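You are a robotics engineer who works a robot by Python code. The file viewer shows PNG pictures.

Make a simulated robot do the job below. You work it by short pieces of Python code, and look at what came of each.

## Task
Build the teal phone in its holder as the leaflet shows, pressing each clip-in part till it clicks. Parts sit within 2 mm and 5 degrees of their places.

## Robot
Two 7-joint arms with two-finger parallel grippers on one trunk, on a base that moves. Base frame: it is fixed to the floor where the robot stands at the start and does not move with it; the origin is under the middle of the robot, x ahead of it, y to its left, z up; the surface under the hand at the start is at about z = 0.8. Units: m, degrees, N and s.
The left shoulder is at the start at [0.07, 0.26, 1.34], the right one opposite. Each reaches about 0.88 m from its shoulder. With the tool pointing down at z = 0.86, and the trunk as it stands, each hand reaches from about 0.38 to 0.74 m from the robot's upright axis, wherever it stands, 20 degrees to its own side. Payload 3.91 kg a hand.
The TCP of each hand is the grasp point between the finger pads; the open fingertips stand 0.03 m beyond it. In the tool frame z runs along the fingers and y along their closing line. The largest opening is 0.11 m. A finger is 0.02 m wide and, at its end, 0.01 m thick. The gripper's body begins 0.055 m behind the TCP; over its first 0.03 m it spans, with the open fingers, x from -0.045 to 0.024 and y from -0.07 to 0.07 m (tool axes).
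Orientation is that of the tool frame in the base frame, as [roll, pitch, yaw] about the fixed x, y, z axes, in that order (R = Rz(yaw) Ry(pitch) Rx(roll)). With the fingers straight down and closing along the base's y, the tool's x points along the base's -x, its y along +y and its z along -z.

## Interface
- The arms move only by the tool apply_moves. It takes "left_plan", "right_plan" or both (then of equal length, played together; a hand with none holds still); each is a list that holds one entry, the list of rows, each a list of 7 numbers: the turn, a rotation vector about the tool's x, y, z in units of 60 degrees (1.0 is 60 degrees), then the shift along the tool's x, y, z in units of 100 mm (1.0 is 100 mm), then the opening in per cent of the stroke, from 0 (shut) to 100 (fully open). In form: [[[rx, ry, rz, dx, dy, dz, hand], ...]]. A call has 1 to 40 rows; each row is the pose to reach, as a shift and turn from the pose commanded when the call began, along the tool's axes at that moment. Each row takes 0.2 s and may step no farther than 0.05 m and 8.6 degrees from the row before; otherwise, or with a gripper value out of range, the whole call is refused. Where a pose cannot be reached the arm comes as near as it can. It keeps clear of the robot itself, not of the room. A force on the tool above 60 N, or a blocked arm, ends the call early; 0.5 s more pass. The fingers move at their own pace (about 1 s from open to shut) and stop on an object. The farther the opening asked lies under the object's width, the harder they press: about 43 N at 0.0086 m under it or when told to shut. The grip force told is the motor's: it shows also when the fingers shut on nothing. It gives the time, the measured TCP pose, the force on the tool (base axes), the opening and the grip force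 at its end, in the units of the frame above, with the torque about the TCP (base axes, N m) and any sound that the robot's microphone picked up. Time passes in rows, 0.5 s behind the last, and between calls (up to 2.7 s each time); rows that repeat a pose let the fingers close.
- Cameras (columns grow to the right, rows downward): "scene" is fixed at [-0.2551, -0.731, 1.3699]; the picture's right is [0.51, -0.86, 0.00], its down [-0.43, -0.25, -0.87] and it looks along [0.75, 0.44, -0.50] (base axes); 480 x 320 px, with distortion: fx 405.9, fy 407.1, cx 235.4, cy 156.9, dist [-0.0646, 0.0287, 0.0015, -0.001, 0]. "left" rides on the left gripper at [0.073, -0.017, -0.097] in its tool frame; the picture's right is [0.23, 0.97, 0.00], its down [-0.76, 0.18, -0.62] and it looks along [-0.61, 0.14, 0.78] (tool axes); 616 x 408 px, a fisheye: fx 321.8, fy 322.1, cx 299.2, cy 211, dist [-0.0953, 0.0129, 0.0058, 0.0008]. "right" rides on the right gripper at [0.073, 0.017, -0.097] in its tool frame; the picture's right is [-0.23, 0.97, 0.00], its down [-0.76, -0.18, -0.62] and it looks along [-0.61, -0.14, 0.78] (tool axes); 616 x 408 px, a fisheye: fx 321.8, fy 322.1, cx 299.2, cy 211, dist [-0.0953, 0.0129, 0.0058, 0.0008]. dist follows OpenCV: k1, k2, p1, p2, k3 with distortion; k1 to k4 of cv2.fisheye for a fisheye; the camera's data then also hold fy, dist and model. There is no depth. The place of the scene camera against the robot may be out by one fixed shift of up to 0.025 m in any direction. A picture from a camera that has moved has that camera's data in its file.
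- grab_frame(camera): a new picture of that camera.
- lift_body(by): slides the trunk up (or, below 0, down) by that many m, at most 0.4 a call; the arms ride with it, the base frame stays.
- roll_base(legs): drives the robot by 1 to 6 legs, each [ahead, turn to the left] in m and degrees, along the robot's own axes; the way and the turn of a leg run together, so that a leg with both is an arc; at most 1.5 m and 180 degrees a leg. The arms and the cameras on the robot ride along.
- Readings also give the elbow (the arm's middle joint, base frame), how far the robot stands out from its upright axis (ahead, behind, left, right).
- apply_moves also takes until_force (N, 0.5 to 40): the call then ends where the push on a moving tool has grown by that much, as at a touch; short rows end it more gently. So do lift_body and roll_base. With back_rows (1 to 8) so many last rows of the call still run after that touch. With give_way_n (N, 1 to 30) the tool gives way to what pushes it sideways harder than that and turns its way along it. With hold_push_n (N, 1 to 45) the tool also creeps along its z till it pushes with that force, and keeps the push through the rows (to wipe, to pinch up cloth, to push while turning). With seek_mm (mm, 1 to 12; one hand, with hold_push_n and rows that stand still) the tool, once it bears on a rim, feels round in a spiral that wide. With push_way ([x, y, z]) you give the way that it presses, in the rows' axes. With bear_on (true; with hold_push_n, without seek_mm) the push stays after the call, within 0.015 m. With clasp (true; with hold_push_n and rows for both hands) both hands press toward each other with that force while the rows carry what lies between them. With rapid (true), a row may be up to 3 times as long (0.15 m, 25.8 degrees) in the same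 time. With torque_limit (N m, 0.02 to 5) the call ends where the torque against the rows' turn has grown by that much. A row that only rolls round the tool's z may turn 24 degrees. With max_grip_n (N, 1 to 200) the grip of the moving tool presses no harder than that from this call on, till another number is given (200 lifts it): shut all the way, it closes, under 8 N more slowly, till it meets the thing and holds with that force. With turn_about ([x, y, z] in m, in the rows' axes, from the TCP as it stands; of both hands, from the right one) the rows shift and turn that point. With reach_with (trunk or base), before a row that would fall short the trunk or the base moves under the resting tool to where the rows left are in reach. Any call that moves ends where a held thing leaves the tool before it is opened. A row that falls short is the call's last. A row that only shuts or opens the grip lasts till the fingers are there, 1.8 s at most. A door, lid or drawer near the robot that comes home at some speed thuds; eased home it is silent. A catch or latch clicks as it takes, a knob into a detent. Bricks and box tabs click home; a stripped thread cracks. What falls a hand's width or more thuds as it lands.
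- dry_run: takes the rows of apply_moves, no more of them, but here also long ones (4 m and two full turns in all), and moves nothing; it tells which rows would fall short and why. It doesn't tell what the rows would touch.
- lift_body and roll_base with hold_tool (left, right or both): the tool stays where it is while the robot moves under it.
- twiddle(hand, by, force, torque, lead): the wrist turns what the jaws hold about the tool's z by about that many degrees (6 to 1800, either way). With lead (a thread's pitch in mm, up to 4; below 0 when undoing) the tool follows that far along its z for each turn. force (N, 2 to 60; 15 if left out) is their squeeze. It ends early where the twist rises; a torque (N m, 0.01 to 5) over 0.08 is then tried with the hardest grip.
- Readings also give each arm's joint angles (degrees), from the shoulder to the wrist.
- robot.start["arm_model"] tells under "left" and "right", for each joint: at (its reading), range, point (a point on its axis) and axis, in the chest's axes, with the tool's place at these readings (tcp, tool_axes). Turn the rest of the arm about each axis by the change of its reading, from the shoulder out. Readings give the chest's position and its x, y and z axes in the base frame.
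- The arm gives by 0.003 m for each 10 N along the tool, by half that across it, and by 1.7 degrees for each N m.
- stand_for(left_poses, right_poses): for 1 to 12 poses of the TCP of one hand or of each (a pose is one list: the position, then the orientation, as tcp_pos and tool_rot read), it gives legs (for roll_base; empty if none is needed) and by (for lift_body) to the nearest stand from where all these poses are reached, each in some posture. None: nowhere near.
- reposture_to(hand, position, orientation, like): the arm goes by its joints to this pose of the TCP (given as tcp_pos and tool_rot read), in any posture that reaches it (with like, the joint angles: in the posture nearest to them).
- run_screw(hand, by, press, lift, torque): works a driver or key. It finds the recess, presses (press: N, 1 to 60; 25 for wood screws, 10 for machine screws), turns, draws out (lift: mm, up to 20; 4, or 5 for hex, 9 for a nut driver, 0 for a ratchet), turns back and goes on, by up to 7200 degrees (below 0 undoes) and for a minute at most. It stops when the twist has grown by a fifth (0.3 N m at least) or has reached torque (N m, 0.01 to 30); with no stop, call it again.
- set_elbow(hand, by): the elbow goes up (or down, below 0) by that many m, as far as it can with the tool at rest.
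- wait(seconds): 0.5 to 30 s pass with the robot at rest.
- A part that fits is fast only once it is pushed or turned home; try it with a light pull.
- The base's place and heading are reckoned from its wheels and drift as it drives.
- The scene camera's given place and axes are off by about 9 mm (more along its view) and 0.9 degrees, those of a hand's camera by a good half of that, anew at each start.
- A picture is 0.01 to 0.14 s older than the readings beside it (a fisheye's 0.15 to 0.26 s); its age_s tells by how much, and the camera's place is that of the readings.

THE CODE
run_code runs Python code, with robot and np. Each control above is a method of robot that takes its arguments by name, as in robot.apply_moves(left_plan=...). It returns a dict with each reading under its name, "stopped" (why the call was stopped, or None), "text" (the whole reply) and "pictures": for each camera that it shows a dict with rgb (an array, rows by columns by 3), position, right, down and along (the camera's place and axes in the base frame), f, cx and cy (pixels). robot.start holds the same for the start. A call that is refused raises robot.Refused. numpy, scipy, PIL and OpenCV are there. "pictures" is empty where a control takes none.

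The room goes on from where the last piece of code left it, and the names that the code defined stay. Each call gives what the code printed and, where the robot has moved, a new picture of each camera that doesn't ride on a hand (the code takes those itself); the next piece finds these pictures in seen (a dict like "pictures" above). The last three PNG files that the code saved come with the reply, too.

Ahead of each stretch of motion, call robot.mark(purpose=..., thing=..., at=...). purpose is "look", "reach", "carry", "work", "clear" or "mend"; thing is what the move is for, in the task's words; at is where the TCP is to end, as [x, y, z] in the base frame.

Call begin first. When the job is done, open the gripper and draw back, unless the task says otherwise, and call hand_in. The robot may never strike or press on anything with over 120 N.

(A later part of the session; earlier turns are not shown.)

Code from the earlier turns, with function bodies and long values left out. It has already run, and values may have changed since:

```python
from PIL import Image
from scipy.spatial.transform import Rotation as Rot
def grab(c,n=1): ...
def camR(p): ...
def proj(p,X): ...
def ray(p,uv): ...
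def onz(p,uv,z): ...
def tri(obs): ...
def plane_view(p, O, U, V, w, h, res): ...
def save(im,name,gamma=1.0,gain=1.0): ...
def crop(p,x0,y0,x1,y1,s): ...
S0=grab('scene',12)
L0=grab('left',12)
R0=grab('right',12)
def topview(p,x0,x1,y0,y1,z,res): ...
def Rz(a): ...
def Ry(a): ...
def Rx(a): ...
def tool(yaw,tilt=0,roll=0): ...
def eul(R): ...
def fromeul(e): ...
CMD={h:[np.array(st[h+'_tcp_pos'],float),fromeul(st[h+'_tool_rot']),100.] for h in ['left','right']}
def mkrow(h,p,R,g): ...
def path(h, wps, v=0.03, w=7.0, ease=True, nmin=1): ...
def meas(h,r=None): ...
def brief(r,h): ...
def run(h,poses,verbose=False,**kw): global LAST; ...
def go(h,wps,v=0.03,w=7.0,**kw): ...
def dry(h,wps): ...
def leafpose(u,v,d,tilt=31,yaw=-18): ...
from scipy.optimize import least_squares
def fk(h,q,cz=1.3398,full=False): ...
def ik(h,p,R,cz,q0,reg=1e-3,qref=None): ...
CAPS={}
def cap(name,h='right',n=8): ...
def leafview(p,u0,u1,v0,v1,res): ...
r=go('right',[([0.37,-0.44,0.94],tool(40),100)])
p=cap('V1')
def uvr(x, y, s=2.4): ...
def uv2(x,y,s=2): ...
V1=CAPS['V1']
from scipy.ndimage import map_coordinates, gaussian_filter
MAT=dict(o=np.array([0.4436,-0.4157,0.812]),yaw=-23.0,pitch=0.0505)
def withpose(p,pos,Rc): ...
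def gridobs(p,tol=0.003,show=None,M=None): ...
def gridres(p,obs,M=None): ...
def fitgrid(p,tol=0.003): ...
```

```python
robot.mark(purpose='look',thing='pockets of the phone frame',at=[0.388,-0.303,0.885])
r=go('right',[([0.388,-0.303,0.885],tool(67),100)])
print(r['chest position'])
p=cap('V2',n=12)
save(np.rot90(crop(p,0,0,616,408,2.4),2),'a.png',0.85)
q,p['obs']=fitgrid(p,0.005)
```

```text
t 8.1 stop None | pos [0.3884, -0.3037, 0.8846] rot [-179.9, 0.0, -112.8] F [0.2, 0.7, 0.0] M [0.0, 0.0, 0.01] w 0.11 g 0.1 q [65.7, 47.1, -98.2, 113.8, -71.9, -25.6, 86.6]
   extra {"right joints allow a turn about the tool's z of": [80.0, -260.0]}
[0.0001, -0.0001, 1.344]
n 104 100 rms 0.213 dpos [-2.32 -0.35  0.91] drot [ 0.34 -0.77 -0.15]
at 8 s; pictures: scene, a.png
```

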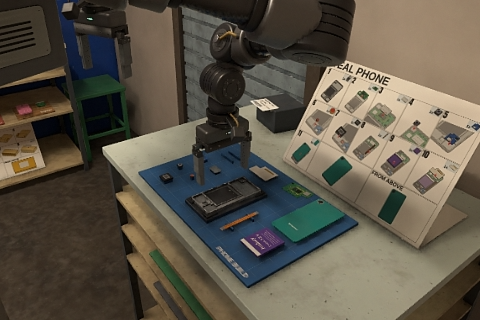

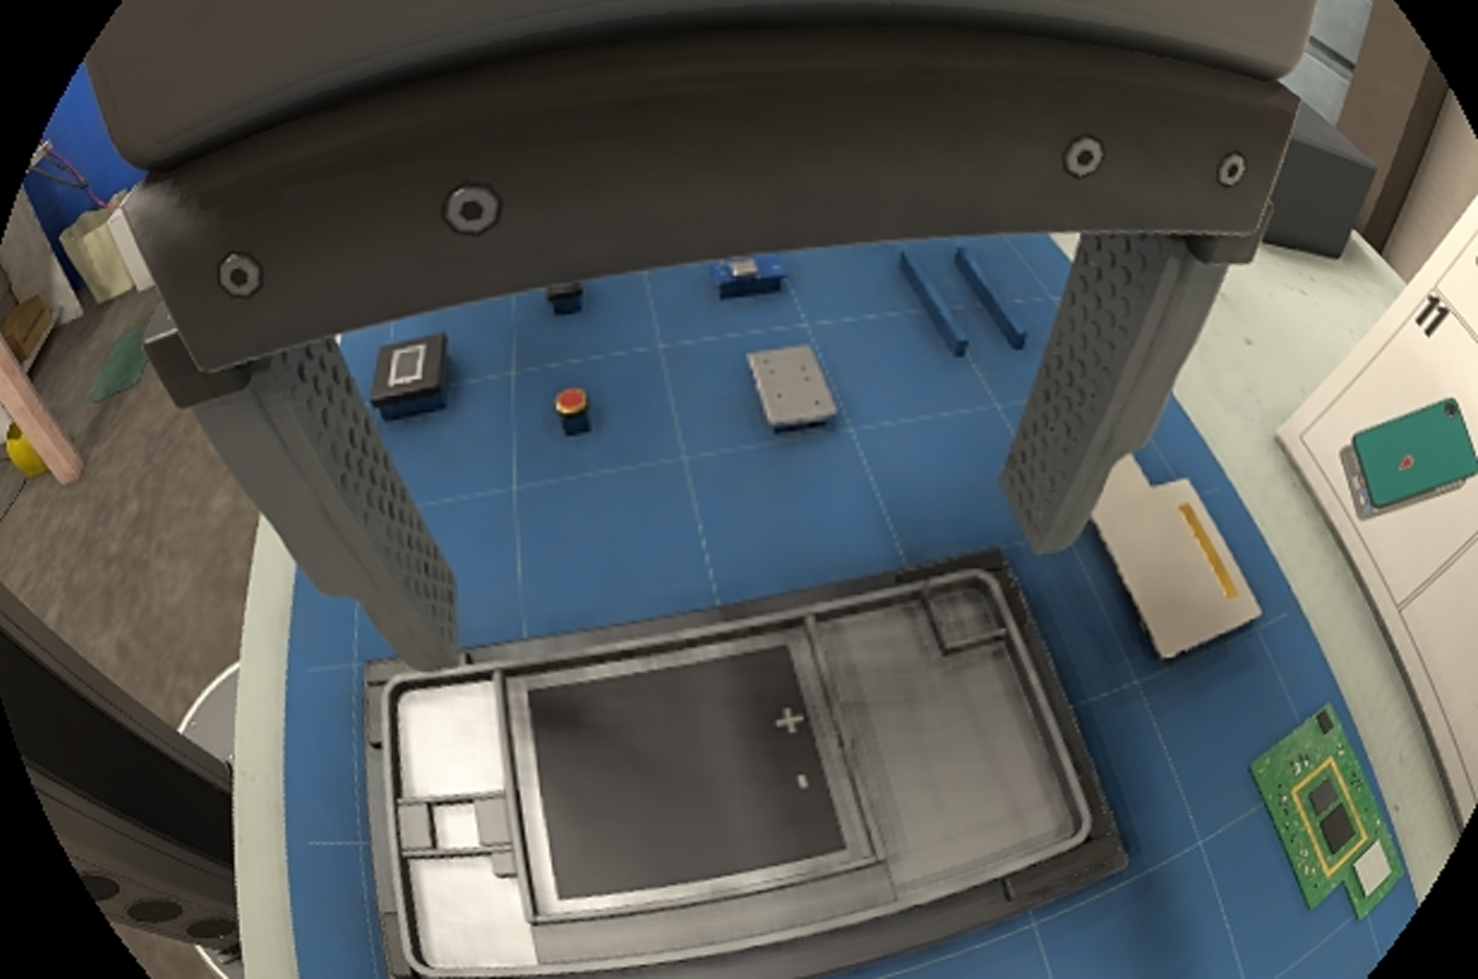

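```python
for k,p in CAPS.items():
    cp,cR=p['cmd']
    print(k,'cam in meas',np.round(p['Rt'].T@(p['position']-p['tcp'])*1e3,1),'cam in cmd',np.round(cR.T@(p['position']-cp)*1e3,1),'rot meas',np.round(eul(p['Rt'].T@camR(p)),2),'rot cmd',np.round(eul(cR.T@camR(p)),2))
Rm0=Rot.from_matrix([p['Rt'].T@camR(p) for p in CAPS.values()]).mean().as_matrix()
tm0=np.mean([p['Rt'].T@(p['position']-p['tcp']) for p in CAPS.values()],0)
print(tm0,Rm0)
HE=dict(t=tm0.copy(),R=Rm0.copy())
def toolprior(p):
    Rc=camR(p)@Rm0.T; R=Rot.from_matrix([Rc,p['Rt']]).mean().as_matrix()
    pos=(p['tcp']+(p['position']-Rc@tm0))/2
    return pos,R
def BA(keys,fixpitch=True,sp=0.0006,sr=0.12,verbose=True):
    global MAT
    pri={k:toolprior(CAPS[k]) for k in keys}
    def unpack(x):
        t=tm0+x[:3]; R=Rot.from_rotvec(x[3:6]).as_matrix()@Rm0
        M=dict(o=np.array([0.4436,-0.4157,0.812])+x[6:9],yaw=-23+np.degrees(x[9]),pitch=0.05+x[10]*0.1)
        cams={}
        for i,k in enumerate(keys):
            d=x[11+6*i:17+6*i]; tp=pri[k][0]+d[:3]; tR=Rot.from_rotvec(d[3:]).as_matrix()@pri[k][1]
            cams[k]=(tp+tR@t,tR@R,tp,tR)
        return t,R,M,cams
    def f(x):
        t,R,M,cams=unpack(x)
        res=[gridres(withpose(CAPS[k],*cams[k][:2]),CAPS[k]['obs'],M)/0.35 for k in keys]
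        d=x[11:].reshape(-1,6)
        return np.concatenate(res+[x[:3]/0.004,x[3:6]/0.01,[x[10]/(1e-5 if fixpitch else 0.02)],(d[:,:3]/sp).ravel(),(d[:,3:]/np.radians(sr)).ravel()])
    s=least_squares(f,np.zeros(11+6*len(keys)),x_scale=0.001)
    t,R,M,cams=unpack(s.x); sd=np.sqrt(np.diag(np.linalg.inv(s.jac.T@s.jac)))
    print('HE dt',np.round(s.x[:3]*1e3,2),'+-',np.round(sd[:3]*1e3,2),'drot',np.round(np.degrees(s.x[3:6]),2),'mat',np.round(M['o'],4),round(M['yaw'],2),round(M['pitch'],5),'+-',np.round(sd[6:11]*1e3,2),'cost',round(s.cost,1))
    if verbose:
        for i,k in enumerate(keys): print('  ',k,np.round(s.x[11+6*i:14+6*i]*1e3,2),np.round(np.degrees(s.x[14+6*i:17+6*i]),2),'rms',gridres(withpose(CAPS[k],*cams[k][:2]),CAPS[k]['obs'],M).std().round(2))
    return t,R,M,cams
_=BA(['R0','V1','V2'],False)
t,R,M,cams=BA(['R0','V1','V2'],True)
```

```text
R0 cam in meas [ 73.5  16.4 -97.5] cam in cmd [ 73.5  16.4 -97.5] rot meas [-38.47   0.18 103.25] rot cmd [-38.47   0.18 103.25]
A1 cam in meas [ 73.5  16.8 -98.3] cam in cmd [ 73.8  15.5 -97.4] rot meas [-3.8610e+01 -8.0000e-02  1.0321e+02] rot cmd [-38.83  -0.14 103.38]
V1 cam in meas [ 73.3  17.6 -96.1] cam in cmd [ 73.3  17.2 -97.8] rot meas [-3.8650e+01 -4.0000e-02  1.0319e+02] rot cmd [-38.5   -0.28 102.99]
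V2 cam in meas [ 73.2  17.6 -96.6] cam in cmd [ 73.7  16.8 -96.2] rot meas [-3.8510e+01  4.0000e-02  1.0314e+02] rot cmd [-3.8530e+01 -6.0000e-02  1.0294e+02]
[ 0.07338187  0.01709062 -0.09714598] [[-2.28275316e-01 -7.61270167e-01 -6.06925129e-01]
 [ 9.73596521e-01 -1.78774763e-01 -1.41948579e-01]
 [-4.41677819e-04 -6.23303551e-01  7.81979852e-01]]
HE dt [ 1.84 -0.11 -0.09] +- [0.99 0.92 4.  ] drot [ 0.7  -0.6  -0.21] mat [ 0.4449 -0.4168  0.8135] -22.75 0.05005 +- [1.13 1.48 4.13 6.66 1.88] cost 62.9
   R0 [-0.23 -0.19  0.49] [-0.1   0.03  0.04] rms 0.15
   V1 [ 0.28  0.64 -0.95] [-0.01 -0.1   0.03] rms 0.21
   V2 [-0.05 -0.46  0.46] [ 0.05  0.13 -0.06] rms 0.21
HE dt [ 1.91 -0.04 -0.09] +- [0.95 0.87 4.  ] drot [ 0.7 -0.6 -0.2] mat [ 0.4447 -0.4168  0.8137] -22.76 0.05 +- [0.82 1.47 4.02 6.65 0.01] cost 62.9
   R0 [-0.24 -0.19  0.4 ] [-0.1   0.03  0.04] rms 0.15
   V1 [ 0.3   0.68 -0.93] [-0.01 -0.1   0.03] rms 0.21
   V2 [-0.06 -0.48  0.53] [ 0.05  0.13 -0.06] rms 0.21
at 8 s; pictures: none, as the robot has not moved
```

```python
from PIL import ImageDraw
def adopt(t,R,M,cams):
    global MAT
    MAT=M; HE['t']=t; HE['R']=R
    for k,c in cams.items():
        CAPS[k]['fit']=withpose(CAPS[k],c[0],c[1]); CAPS[k]['tp']=c[2]; CAPS[k]['tR']=c[3]
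adopt(t,R,M,cams)
def m2b(X): return MAT['o']+np.asarray(X,float)*1e-3@Rz(MAT['yaw']).T   # mm in mat frame -> base
def b2m(X): return (np.asarray(X)-MAT['o'])@Rz(MAT['yaw'])*1e3
def F(k): return CAPS[k]['fit']
def mview(p,u0,u1,v0,v1,h,res):
    Rm=Rz(MAT['yaw'])
    return plane_view(p,m2b([u1,v1,h]),-Rm[:,1],-Rm[:,0],(v1-v0)*1e-3,(u1-u0)*1e-3,res*1e-3)
def annot(im,u1,v1,res,step=5,gamma=0.85,gain=1.0,polys=(),label=None):
    im=(np.clip(im*gain/255,0,1)**gamma*255).astype(np.uint8); I=Image.fromarray(im); d=ImageDraw.Draw(I); H,W=im.shape[:2]
    for u in np.arange(np.floor(u1/step)*step,u1-H*res,-step):
        y=(u1-u)/res; d.line([0,y,10,y],fill=(255,255,0)); d.line([W-10,y,W,y],fill=(255,255,0)); d.text((12,y-5),f'{u:.0f}',fill=(255,255,0))
    for v in np.arange(np.floor(v1/step)*step,v1-W*res,-step):
        x=(v1-v)/res; d.line([x,0,x,10],fill=(255,255,0)); d.line([x,H-10,x,H],fill=(255,255,0)); d.text((x-8,12),f'{v:.0f}',fill=(255,255,0))
    for P_,c in polys:
        P_=np.asarray(P_); d.line([((v1-b)/res,(u1-a)/res) for a,b in np.r_[P_,P_[:1]][:,:2]],fill=c,width=1)
    if label: d.text((40,30),label,fill=(255,0,255))
    return np.array(I)
def show(items,name,**kw):
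    ims=[annot(mview(p,*box,h,res),box[1],box[3],res,label=f'h={h}',**kw) for p,box,h,res in items]
    H=max(i.shape[0] for i in ims); ims=[np.pad(i,((0,H-i.shape[0]),(0,4),(0,0))) for i in ims]
    Image.fromarray(np.hstack(ims)).save(name)
box=(-185,-15,10,105)
show([(F('V2'),box,12,0.125),(F('V1'),box,12,0.125)],'a.png',step=10)
p=CAPS['V2']
save(np.hstack([crop(p,160,160,220,230,12),crop(p,410,115,470,185,12)]),'b.png',0.7)
```

```text
at 8 s; pictures: a.png, b.png
```

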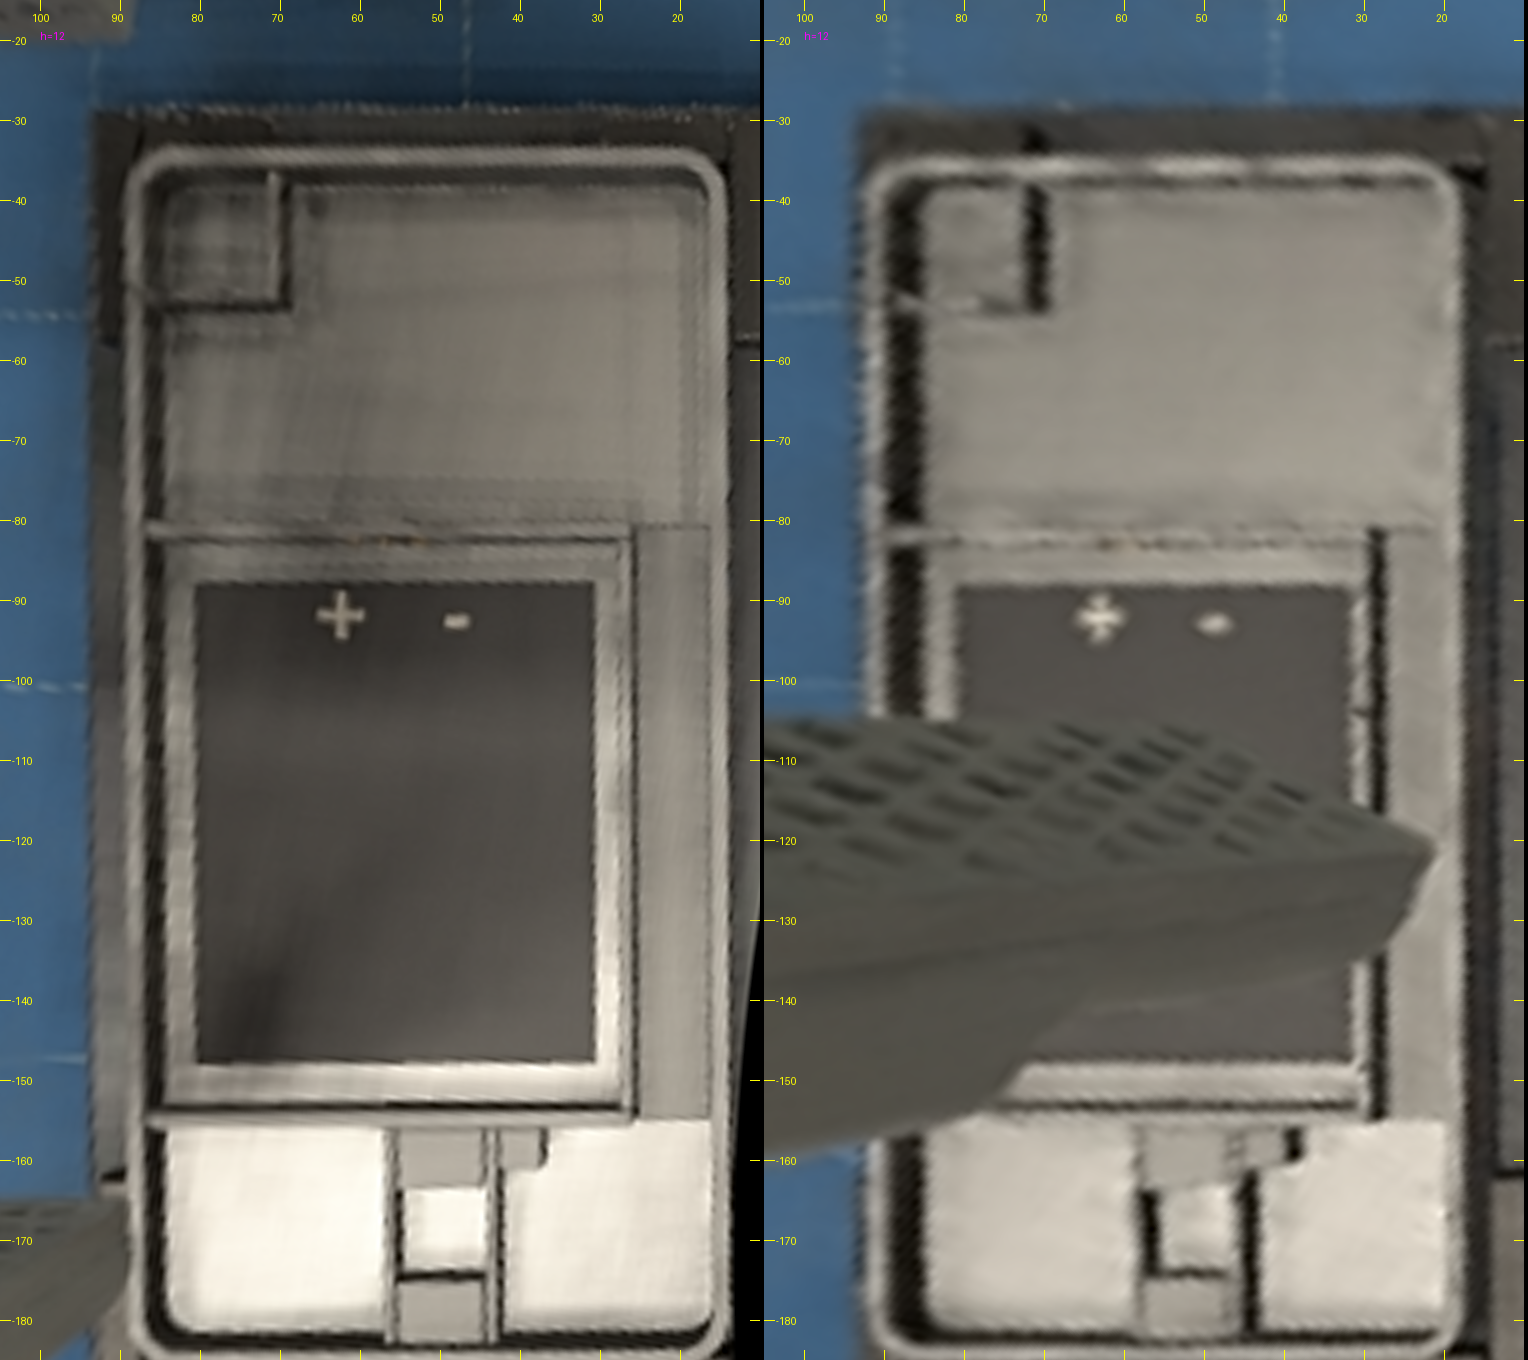

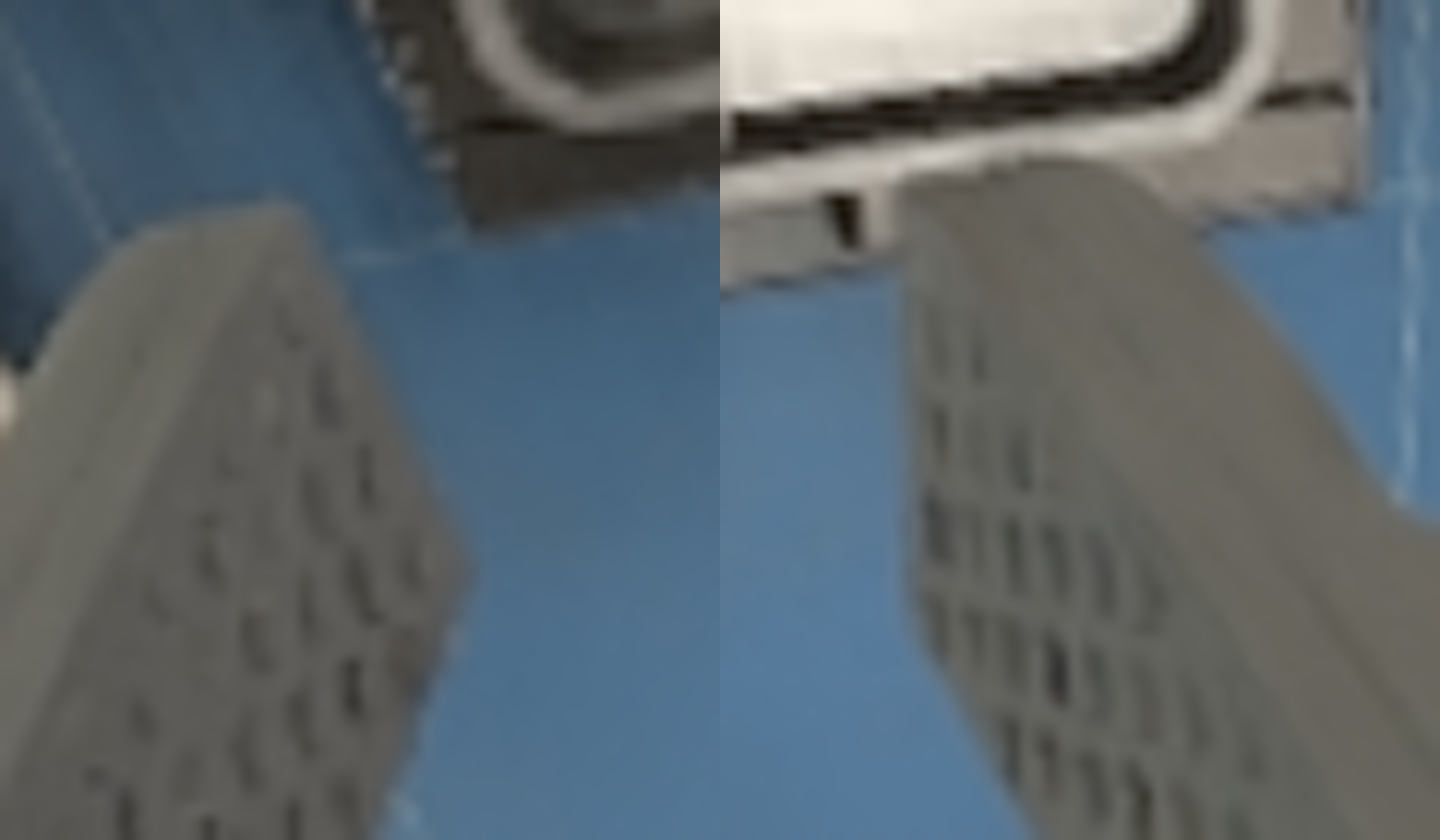

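```python
def toolcam(p=None):
    q=withpose(p or CAPS['V2'],HE['t'],HE['R']); return q
tc=toolcam()
for a,b in (((184.1,176.6),(424.5,129.7)),((199.1,207.0),(425.4,165.4))):
    va,vb=ray(tc,a)[0],ray(tc,b)[0]
    for nm,v,y in (('A',va,-0.055),('B',vb,0.055)):
        print(nm,'on y',np.round((HE['t']+v*(y-HE['t'][1])/v[1])*1e3,2),'on z=30',np.round((HE['t']+v*(0.03-HE['t'][2])/v[2])*1e3,2))
    d=0.11/(vb[1]/vb[2]-va[1]/va[2]); print('depth',d,np.round((HE['t']+va/va[2]*d)*1e3,2),np.round((HE['t']+vb/vb[2]*d)*1e3,2))
for k in ('V1','V2','R0'): print(k,b2m(F(k)['position']).round(1))
def sweep(pa,pb,box,hs,res=0.25,hp=8):
    out=[]
    for h in hs:
        a=mview(pa,*box,h,res).mean(-1); b=mview(pb,*box,h,res).mean(-1)
        a=gaussian_filter(a,1)-gaussian_filter(a,hp); b=gaussian_filter(b,1)-gaussian_filter(b,hp)
        out.append((a*b).sum()/np.sqrt((a*a).sum()*(b*b).sum()))
    i=int(np.argmax(out)); return round(float(hs[i]),2),round(float(out[i]),3)
hs=np.arange(2,24,0.1)
print('plus/minus',sweep(F('V1'),F('V2'),(-98,-86,44,70),hs),sweep(F('R0'),F('V2'),(-98,-86,44,70),hs))
print('board',sweep(F('V1'),F('V2'),(25,60,-45,10),hs),sweep(F('V1'),F('R0'),(25,60,-45,10),hs))
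print('shield',sweep(F('V1'),F('V2'),(-65,-40,160,190),hs),sweep(F('R0'),F('V2'),(-65,-40,160,190),hs))
box=(-70,80,-60,110)
show([(F('V2'),box,8,0.22),(F('V1'),box,8,0.22)],'a.png',step=10)
```

```text
A on y [ 11.47 -55.    23.84] on z=30 [  8.22 -58.67  30.  ]
B on y [15.21 55.   17.05] on z=30 [ 8.41 59.3  30.  ]
depth 0.11864690673081124 [ 12.75 -53.55  21.41] [12.92 56.45 21.41]
A on y [ -7.51 -55.    23.85] on z=30 [-11.72 -58.66  30.  ]
B on y [-2.57 55.   17.16] on z=30 [-11.3   59.26  30.  ]
depth 0.1186961287905483 [ -5.88 -53.58  21.46] [-5.49 56.42 21.46]
V1 [-109.5 -108.7  223.7]
V2 [-112.9    6.9  168.4]
R0 [-93.3 -74.9 401.4]
plus/minus (13.6, 0.899) (14.0, 0.762)
board (2.0, 0.695) (2.0, 0.664)
shield (7.6, 0.727) (9.2, 0.742)
at 8 s; pictures: a.png
```

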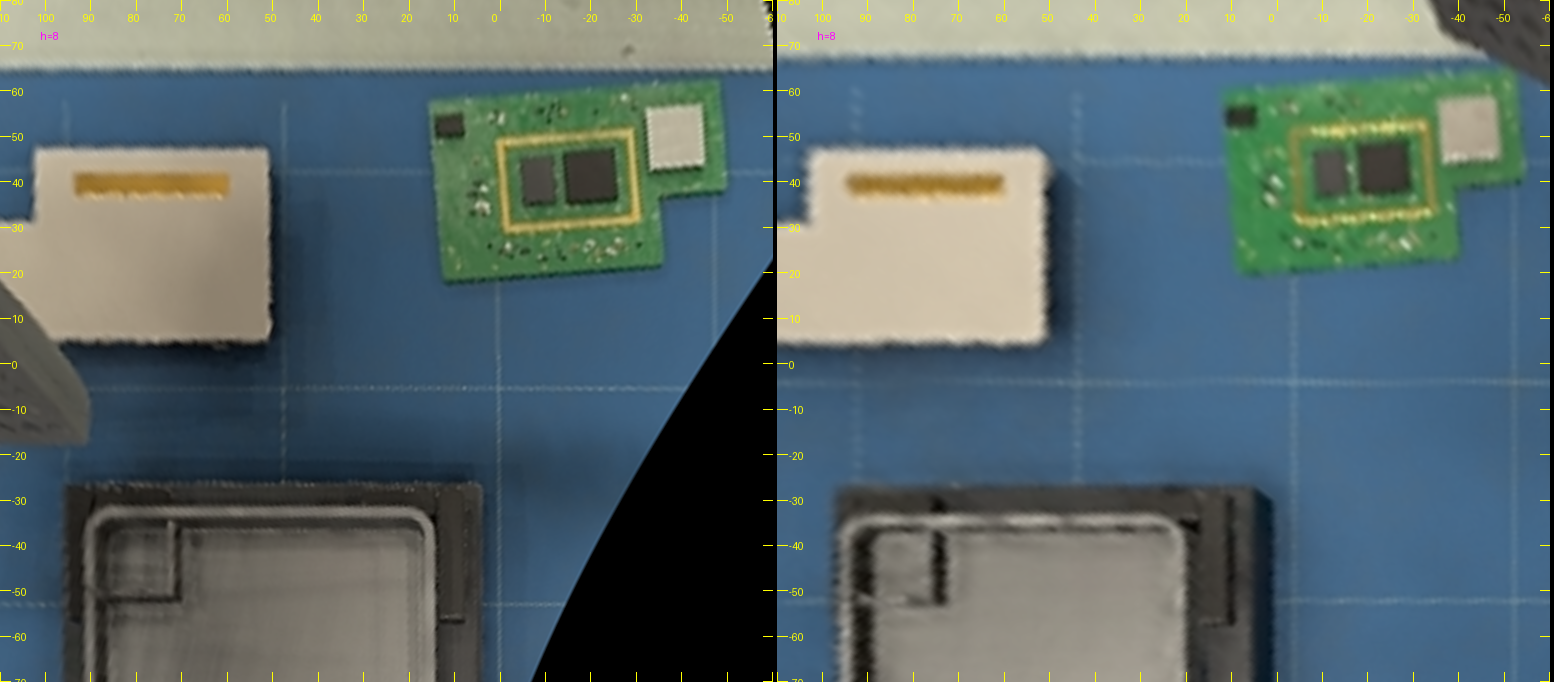

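```python
YM=lambda: MAT['yaw']
pb=m2b([46.5,-18.5,0]); pb[2]=0.866
robot.mark(purpose='reach',thing='main board',at=pb.tolist())
mid=(CMD['right'][0]*0.4+pb*0.6); mid[2]=0.882
r=go('right',[(mid,tool(69),60),(pb,tool(YM()+93.6),52/1.1)])
def locate(p,tol=0.002):
    tp,tR=toolprior(p); p0=withpose(p,tp+tR@HE['t'],tR@HE['R'])
    q,p['obs']=fitgrid(p0,tol); return q
p=cap('B1',n=12); locate(p)
adopt(*BA(['R0','V1','V2','B1']))
save(np.rot90(crop(p,0,0,616,408,2.4),2),'a.png',0.85)
save(crop(p,220,130,380,220,9),'b.png',0.7)
```

```text
t 10.6 stop None | pos [0.4804, -0.4523, 0.8651] rot [179.7, 0.0, -109.4] F [-0.2, 0.1, -0.6] M [0.01, 0.01, -0.02] w 0.0525 g 0.1 q [68.2, 53.7, -98.5, 82.8, -62.6, -9.2, 47.2]
   extra {"right joints allow a turn about the tool's z of": [130.0, -230.0]}
n 76 76 rms 0.173 dpos [ 0.2   0.92 -0.  ] drot [-0.14 -0.01  0.35]
HE dt [ 1.54 -0.24 -0.06] +- [0.77 0.74 4.  ] drot [ 0.71 -0.57 -0.17] mat [ 0.4451 -0.4171  0.8137] -22.87 0.05 +- [0.7  0.83 4.01 4.02 0.01] cost 76.2
   R0 [-0.21 -0.14  0.42] [-0.08  0.01 -0.04] rms 0.15
   V1 [ 0.25  0.57 -0.89] [ 0.02 -0.11 -0.05] rms 0.21
   V2 [ 0.19 -0.8   0.56] [ 0.08  0.13 -0.15] rms 0.21
   B1 [-0.23  0.37 -0.09] [-0.08 -0.02  0.25] rms 0.17
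at 11 s; pictures: scene, a.png, b.png
```

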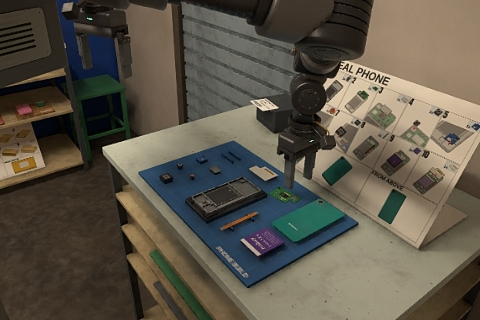

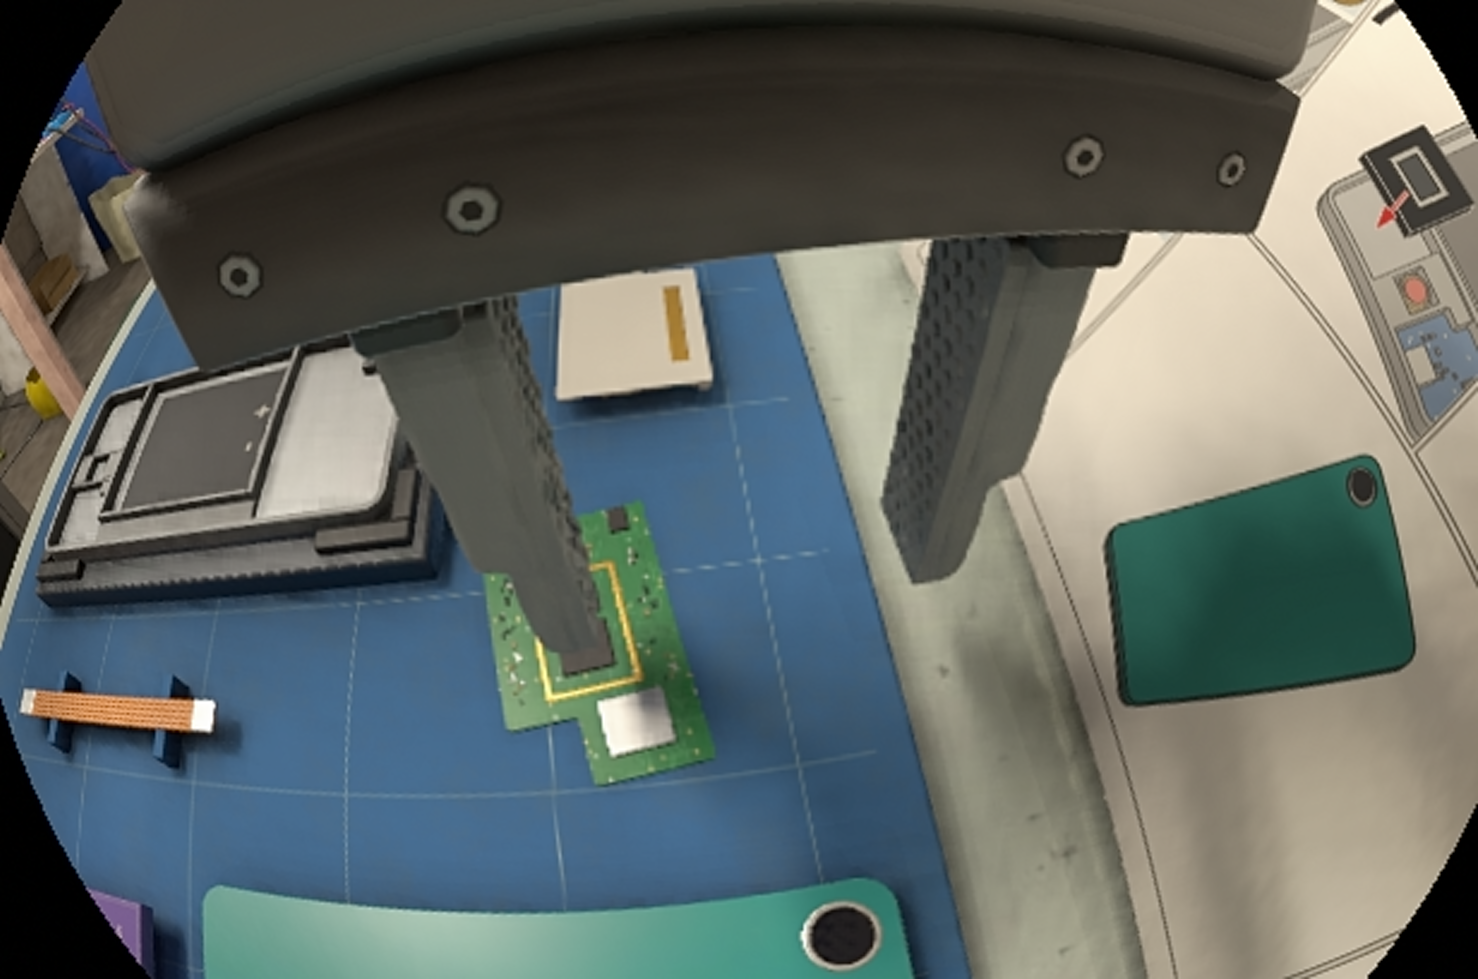

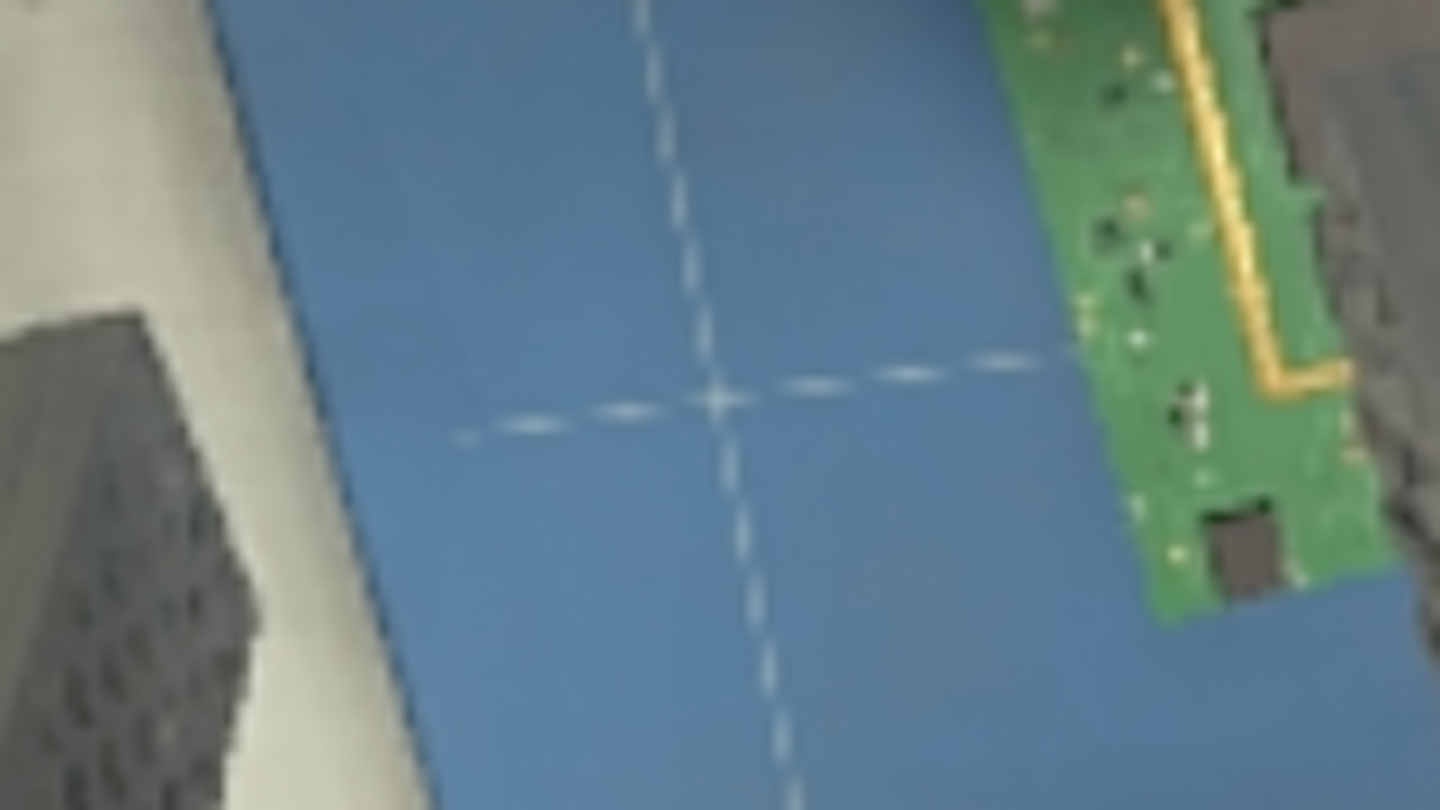

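```python
tc=toolcam()
for a,b in (((184.1,176.6),(235.3,164.2)),((199.1,207.0),(248.2,197.9))):
    va,vb=ray(tc,a)[0],ray(tc,b)[0]
    d=0.02875/(vb[1]/vb[2]-va[1]/va[2]); print('depth',d,np.round((HE['t']+va/va[2]*d)*1e3,2),np.round((HE['t']+vb/vb[2]*d)*1e3,2))
def edgeobs(p,A,B,sign=0,W=1.5,n=None,feat=None,minc=8,trim=0.08):
    # A,B: mat mm (u,v,h). returns signed offsets (mm) of strongest edge to the left normal, per sample
    A=np.array(A,float);B=np.array(B,float);L=np.linalg.norm(B-A); d=(B-A)/L; nr=np.array([-d[1],d[0],0]); nr/=np.linalg.norm(nr)
    n=n or max(2,int(L/3)); offs=np.linspace(-W,W,61); out=[]
    im=p['rgb']; seg=L*(1-2*trim)/n
    for t in trim*L+(np.arange(n)+.5)*seg:
        X=A+(t+np.linspace(-.5,.5,9)*seg)[:,None,None]*d+offs[None,:,None]*nr
        uv=proj(p,m2b(X)); co=[uv[...,1],uv[...,0]]
        if uv.min()<1 or uv[...,0].max()>614 or uv[...,1].max()>406: continue
        col=np.stack([map_coordinates(im[...,i],co,order=1) for i in range(3)],-1).mean(0)
        pr=col.mean(-1) if feat is None else col@np.array(feat)
        g=np.gradient(gaussian_filter(pr,2,mode='nearest'),offs); g=np.abs(g) if sign==0 else g*sign
        i=np.argmax(g)
        if g[i]<minc or i<3 or i>57: continue
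        lo=i; hi=i
        while lo>0 and g[lo]>0.5*g[i]: lo-=1
        while hi<60 and g[hi]>0.5*g[i]: hi+=1
        w=np.clip(g[lo:hi+1]-0.5*g[i],0,None); o=(w*offs[lo:hi+1]).sum()/w.sum()
        out.append((t,o,g[i],*(A+t*d+o*nr)))
    return np.array(out).reshape(-1,6)
def R2(a): a=np.radians(a); return np.array([[np.cos(a),-np.sin(a)],[np.sin(a),np.cos(a)]])
def place2(P_,pose): return np.asarray(P_,float)@R2(pose[2]).T+np.array(pose[:2])
# board outline in its final orientation (u up, v left), notch top-left
def boardpoly(a=21,b=33.5,nu=15.5,nv=15.5): return np.array([[a,-b],[a,b-nv],[a-nu,b-nv],[a-nu,b],[-a,b],[-a,-b]])
pose=[46.5,-18.5,183.6]
box=(15,80,-60,22)
show([(F('B1'),box,1,0.11),(F('V2'),box,1,0.11)],'a.png',polys=[(place2(boardpoly(),pose),(255,0,0))])
print(sweep(F('B1'),F('V2'),(50,66,-34,12),np.arange(-2,5,.1),hp=5),sweep(F('B1'),F('V1'),(50,66,-34,12),np.arange(-2,5,.1),hp=5))
print(b2m(F('B1')['position']),b2m(CAPS['B1']['tp']))
```

```text
depth 0.12925711015408764 [  6.9  -60.12  32.05] [  6.84 -31.37  32.05]
depth 0.13010746879302462 [-13.93 -60.62  32.91] [-14.34 -31.87  32.91]
(0.9, 0.236) (2.4, 0.109)
[ 33.85796116 -93.68970152 149.23123979] [ 45.36326207 -17.99056936  51.84813751]
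at 11 s; pictures: a.png
```

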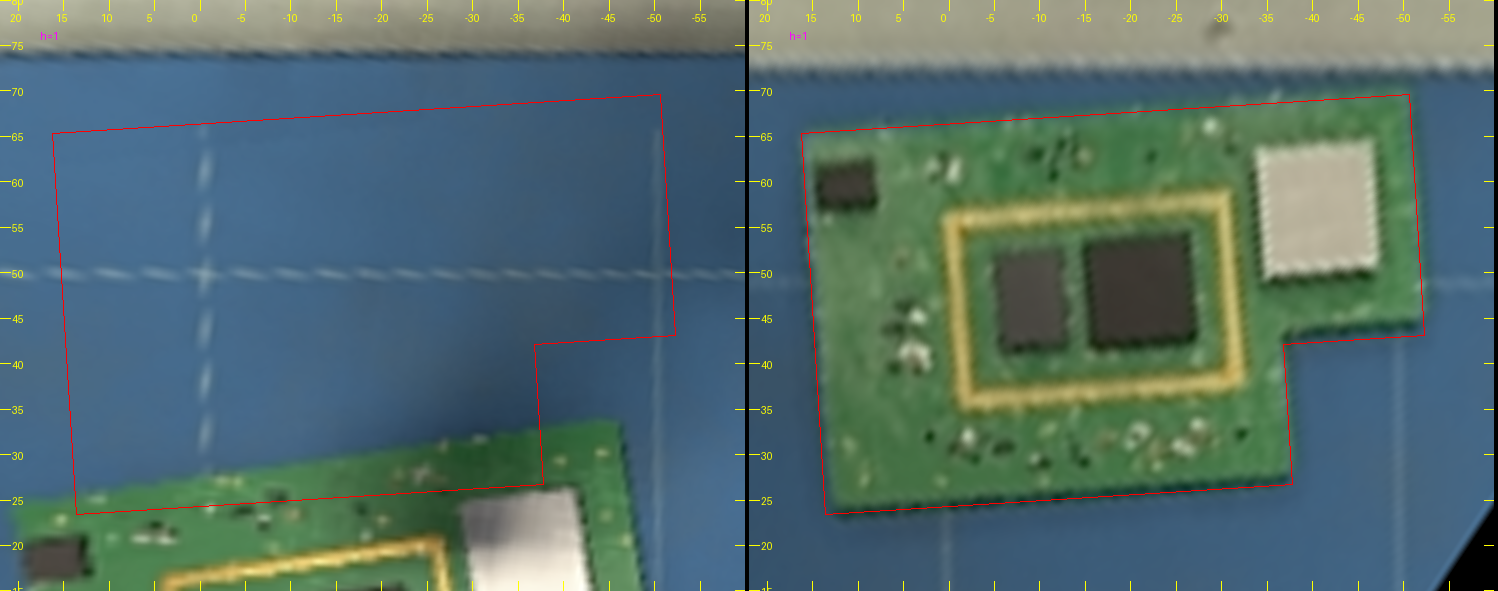

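```python
S1=grab('scene',8); Bx=cap('B1b',n=8)
print('change since B1',np.abs(Bx['rgb']-CAPS['B1']['rgb']).mean(-1).max()); del CAPS['B1b']
save(np.hstack([crop(S0,130,130,370,295,3.2),crop(S1,130,130,370,295,3.2)]),'b.png',0.75,1.15)
pose=[8.5,-16,187.6]
box=(-40,45,-65,30)
show([(F('B1'),box,1,0.09)],'a.png',polys=[(place2(boardpoly(),pose),(255,0,0))])
```

```text
change since B1 3.875
at 11 s; pictures: b.png, a.png
```

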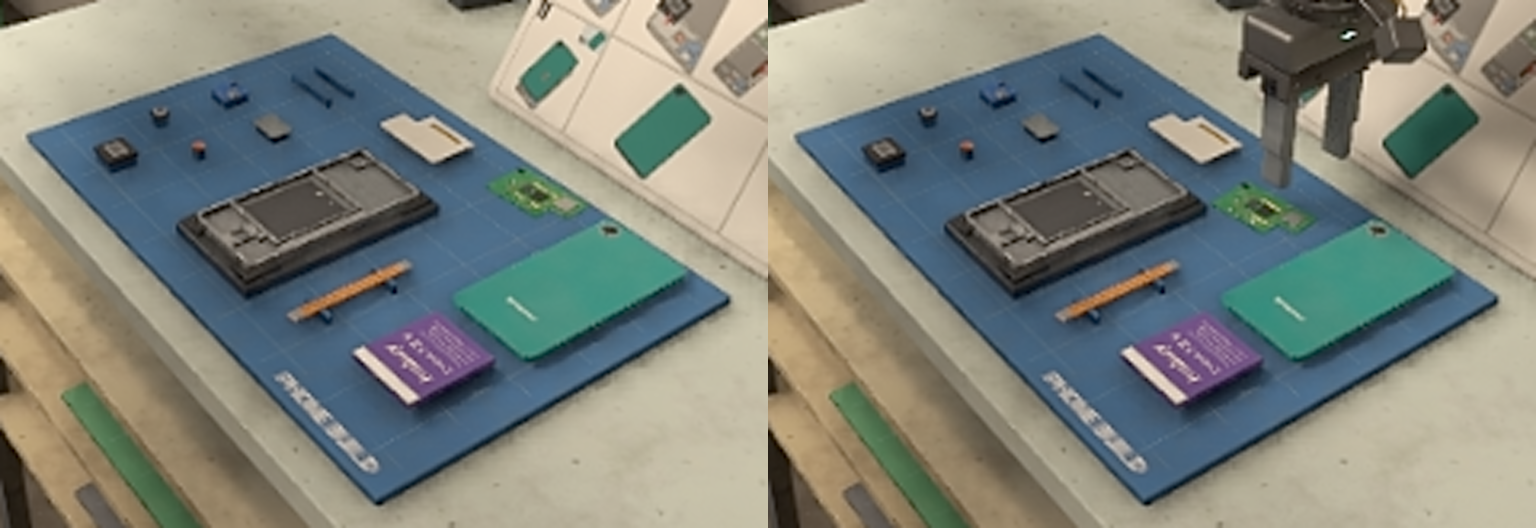

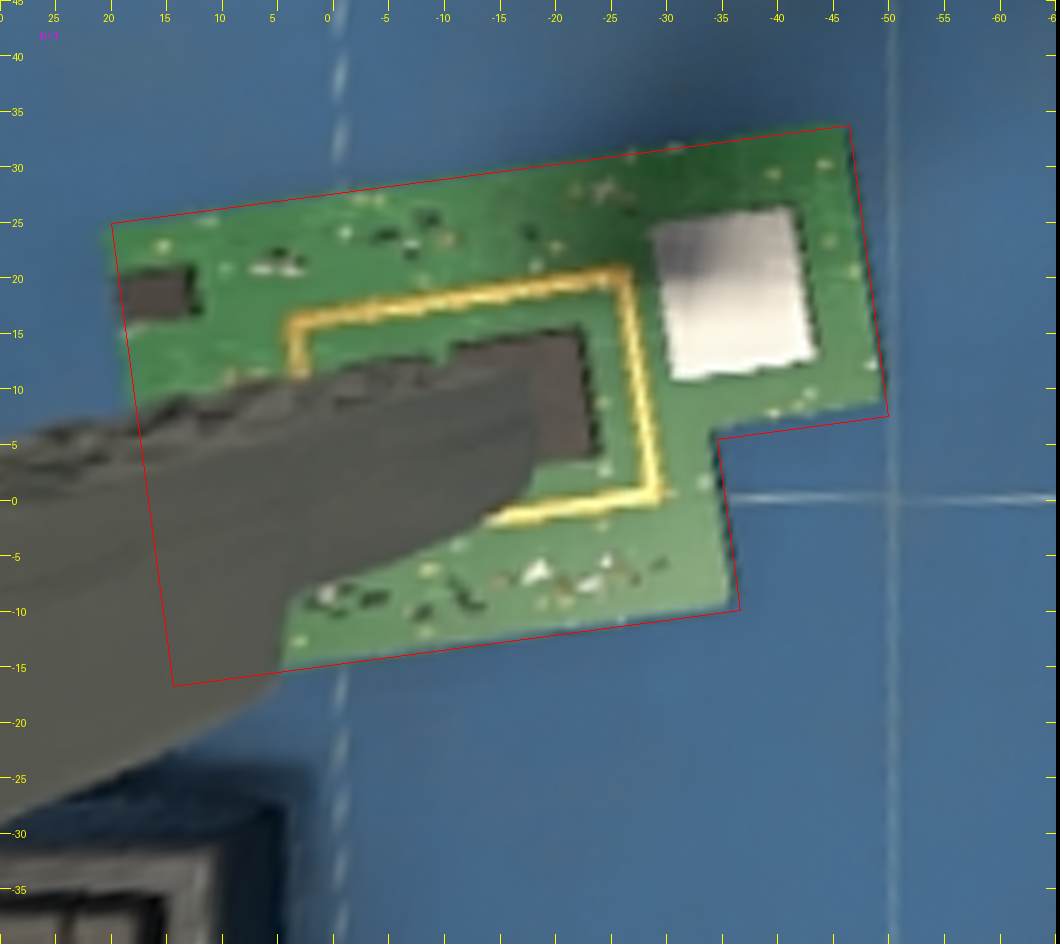

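```python
def fview(k,y,res=0.1):
    return plane_view(toolcam(CAPS[k]),np.array([-0.025,y*1e-3,-0.04]),[1,0,0],[0,0,1],0.05,0.08,res*1e-3)
def xview(k,x,y0,y1,res=0.1):
    return plane_view(toolcam(CAPS[k]),np.array([x*1e-3,y0*1e-3,-0.04]),[0,1,0],[0,0,1],(y1-y0)*1e-3,0.08,res*1e-3)
save(np.hstack([fview('V2',-58),fview('B1',-58+28.75),fview('V2',58)]),'a.png',0.6,1.3)
save(np.hstack([xview('V2',10,-85,-45),xview('B1',10,-85+28.75,-45+28.75),xview('V2',10,45,85),xview('B1',10,45-28.75,85-28.75)]),'b.png',0.6,1.3)
```

```text
at 11 s; pictures: a.png, b.png
```

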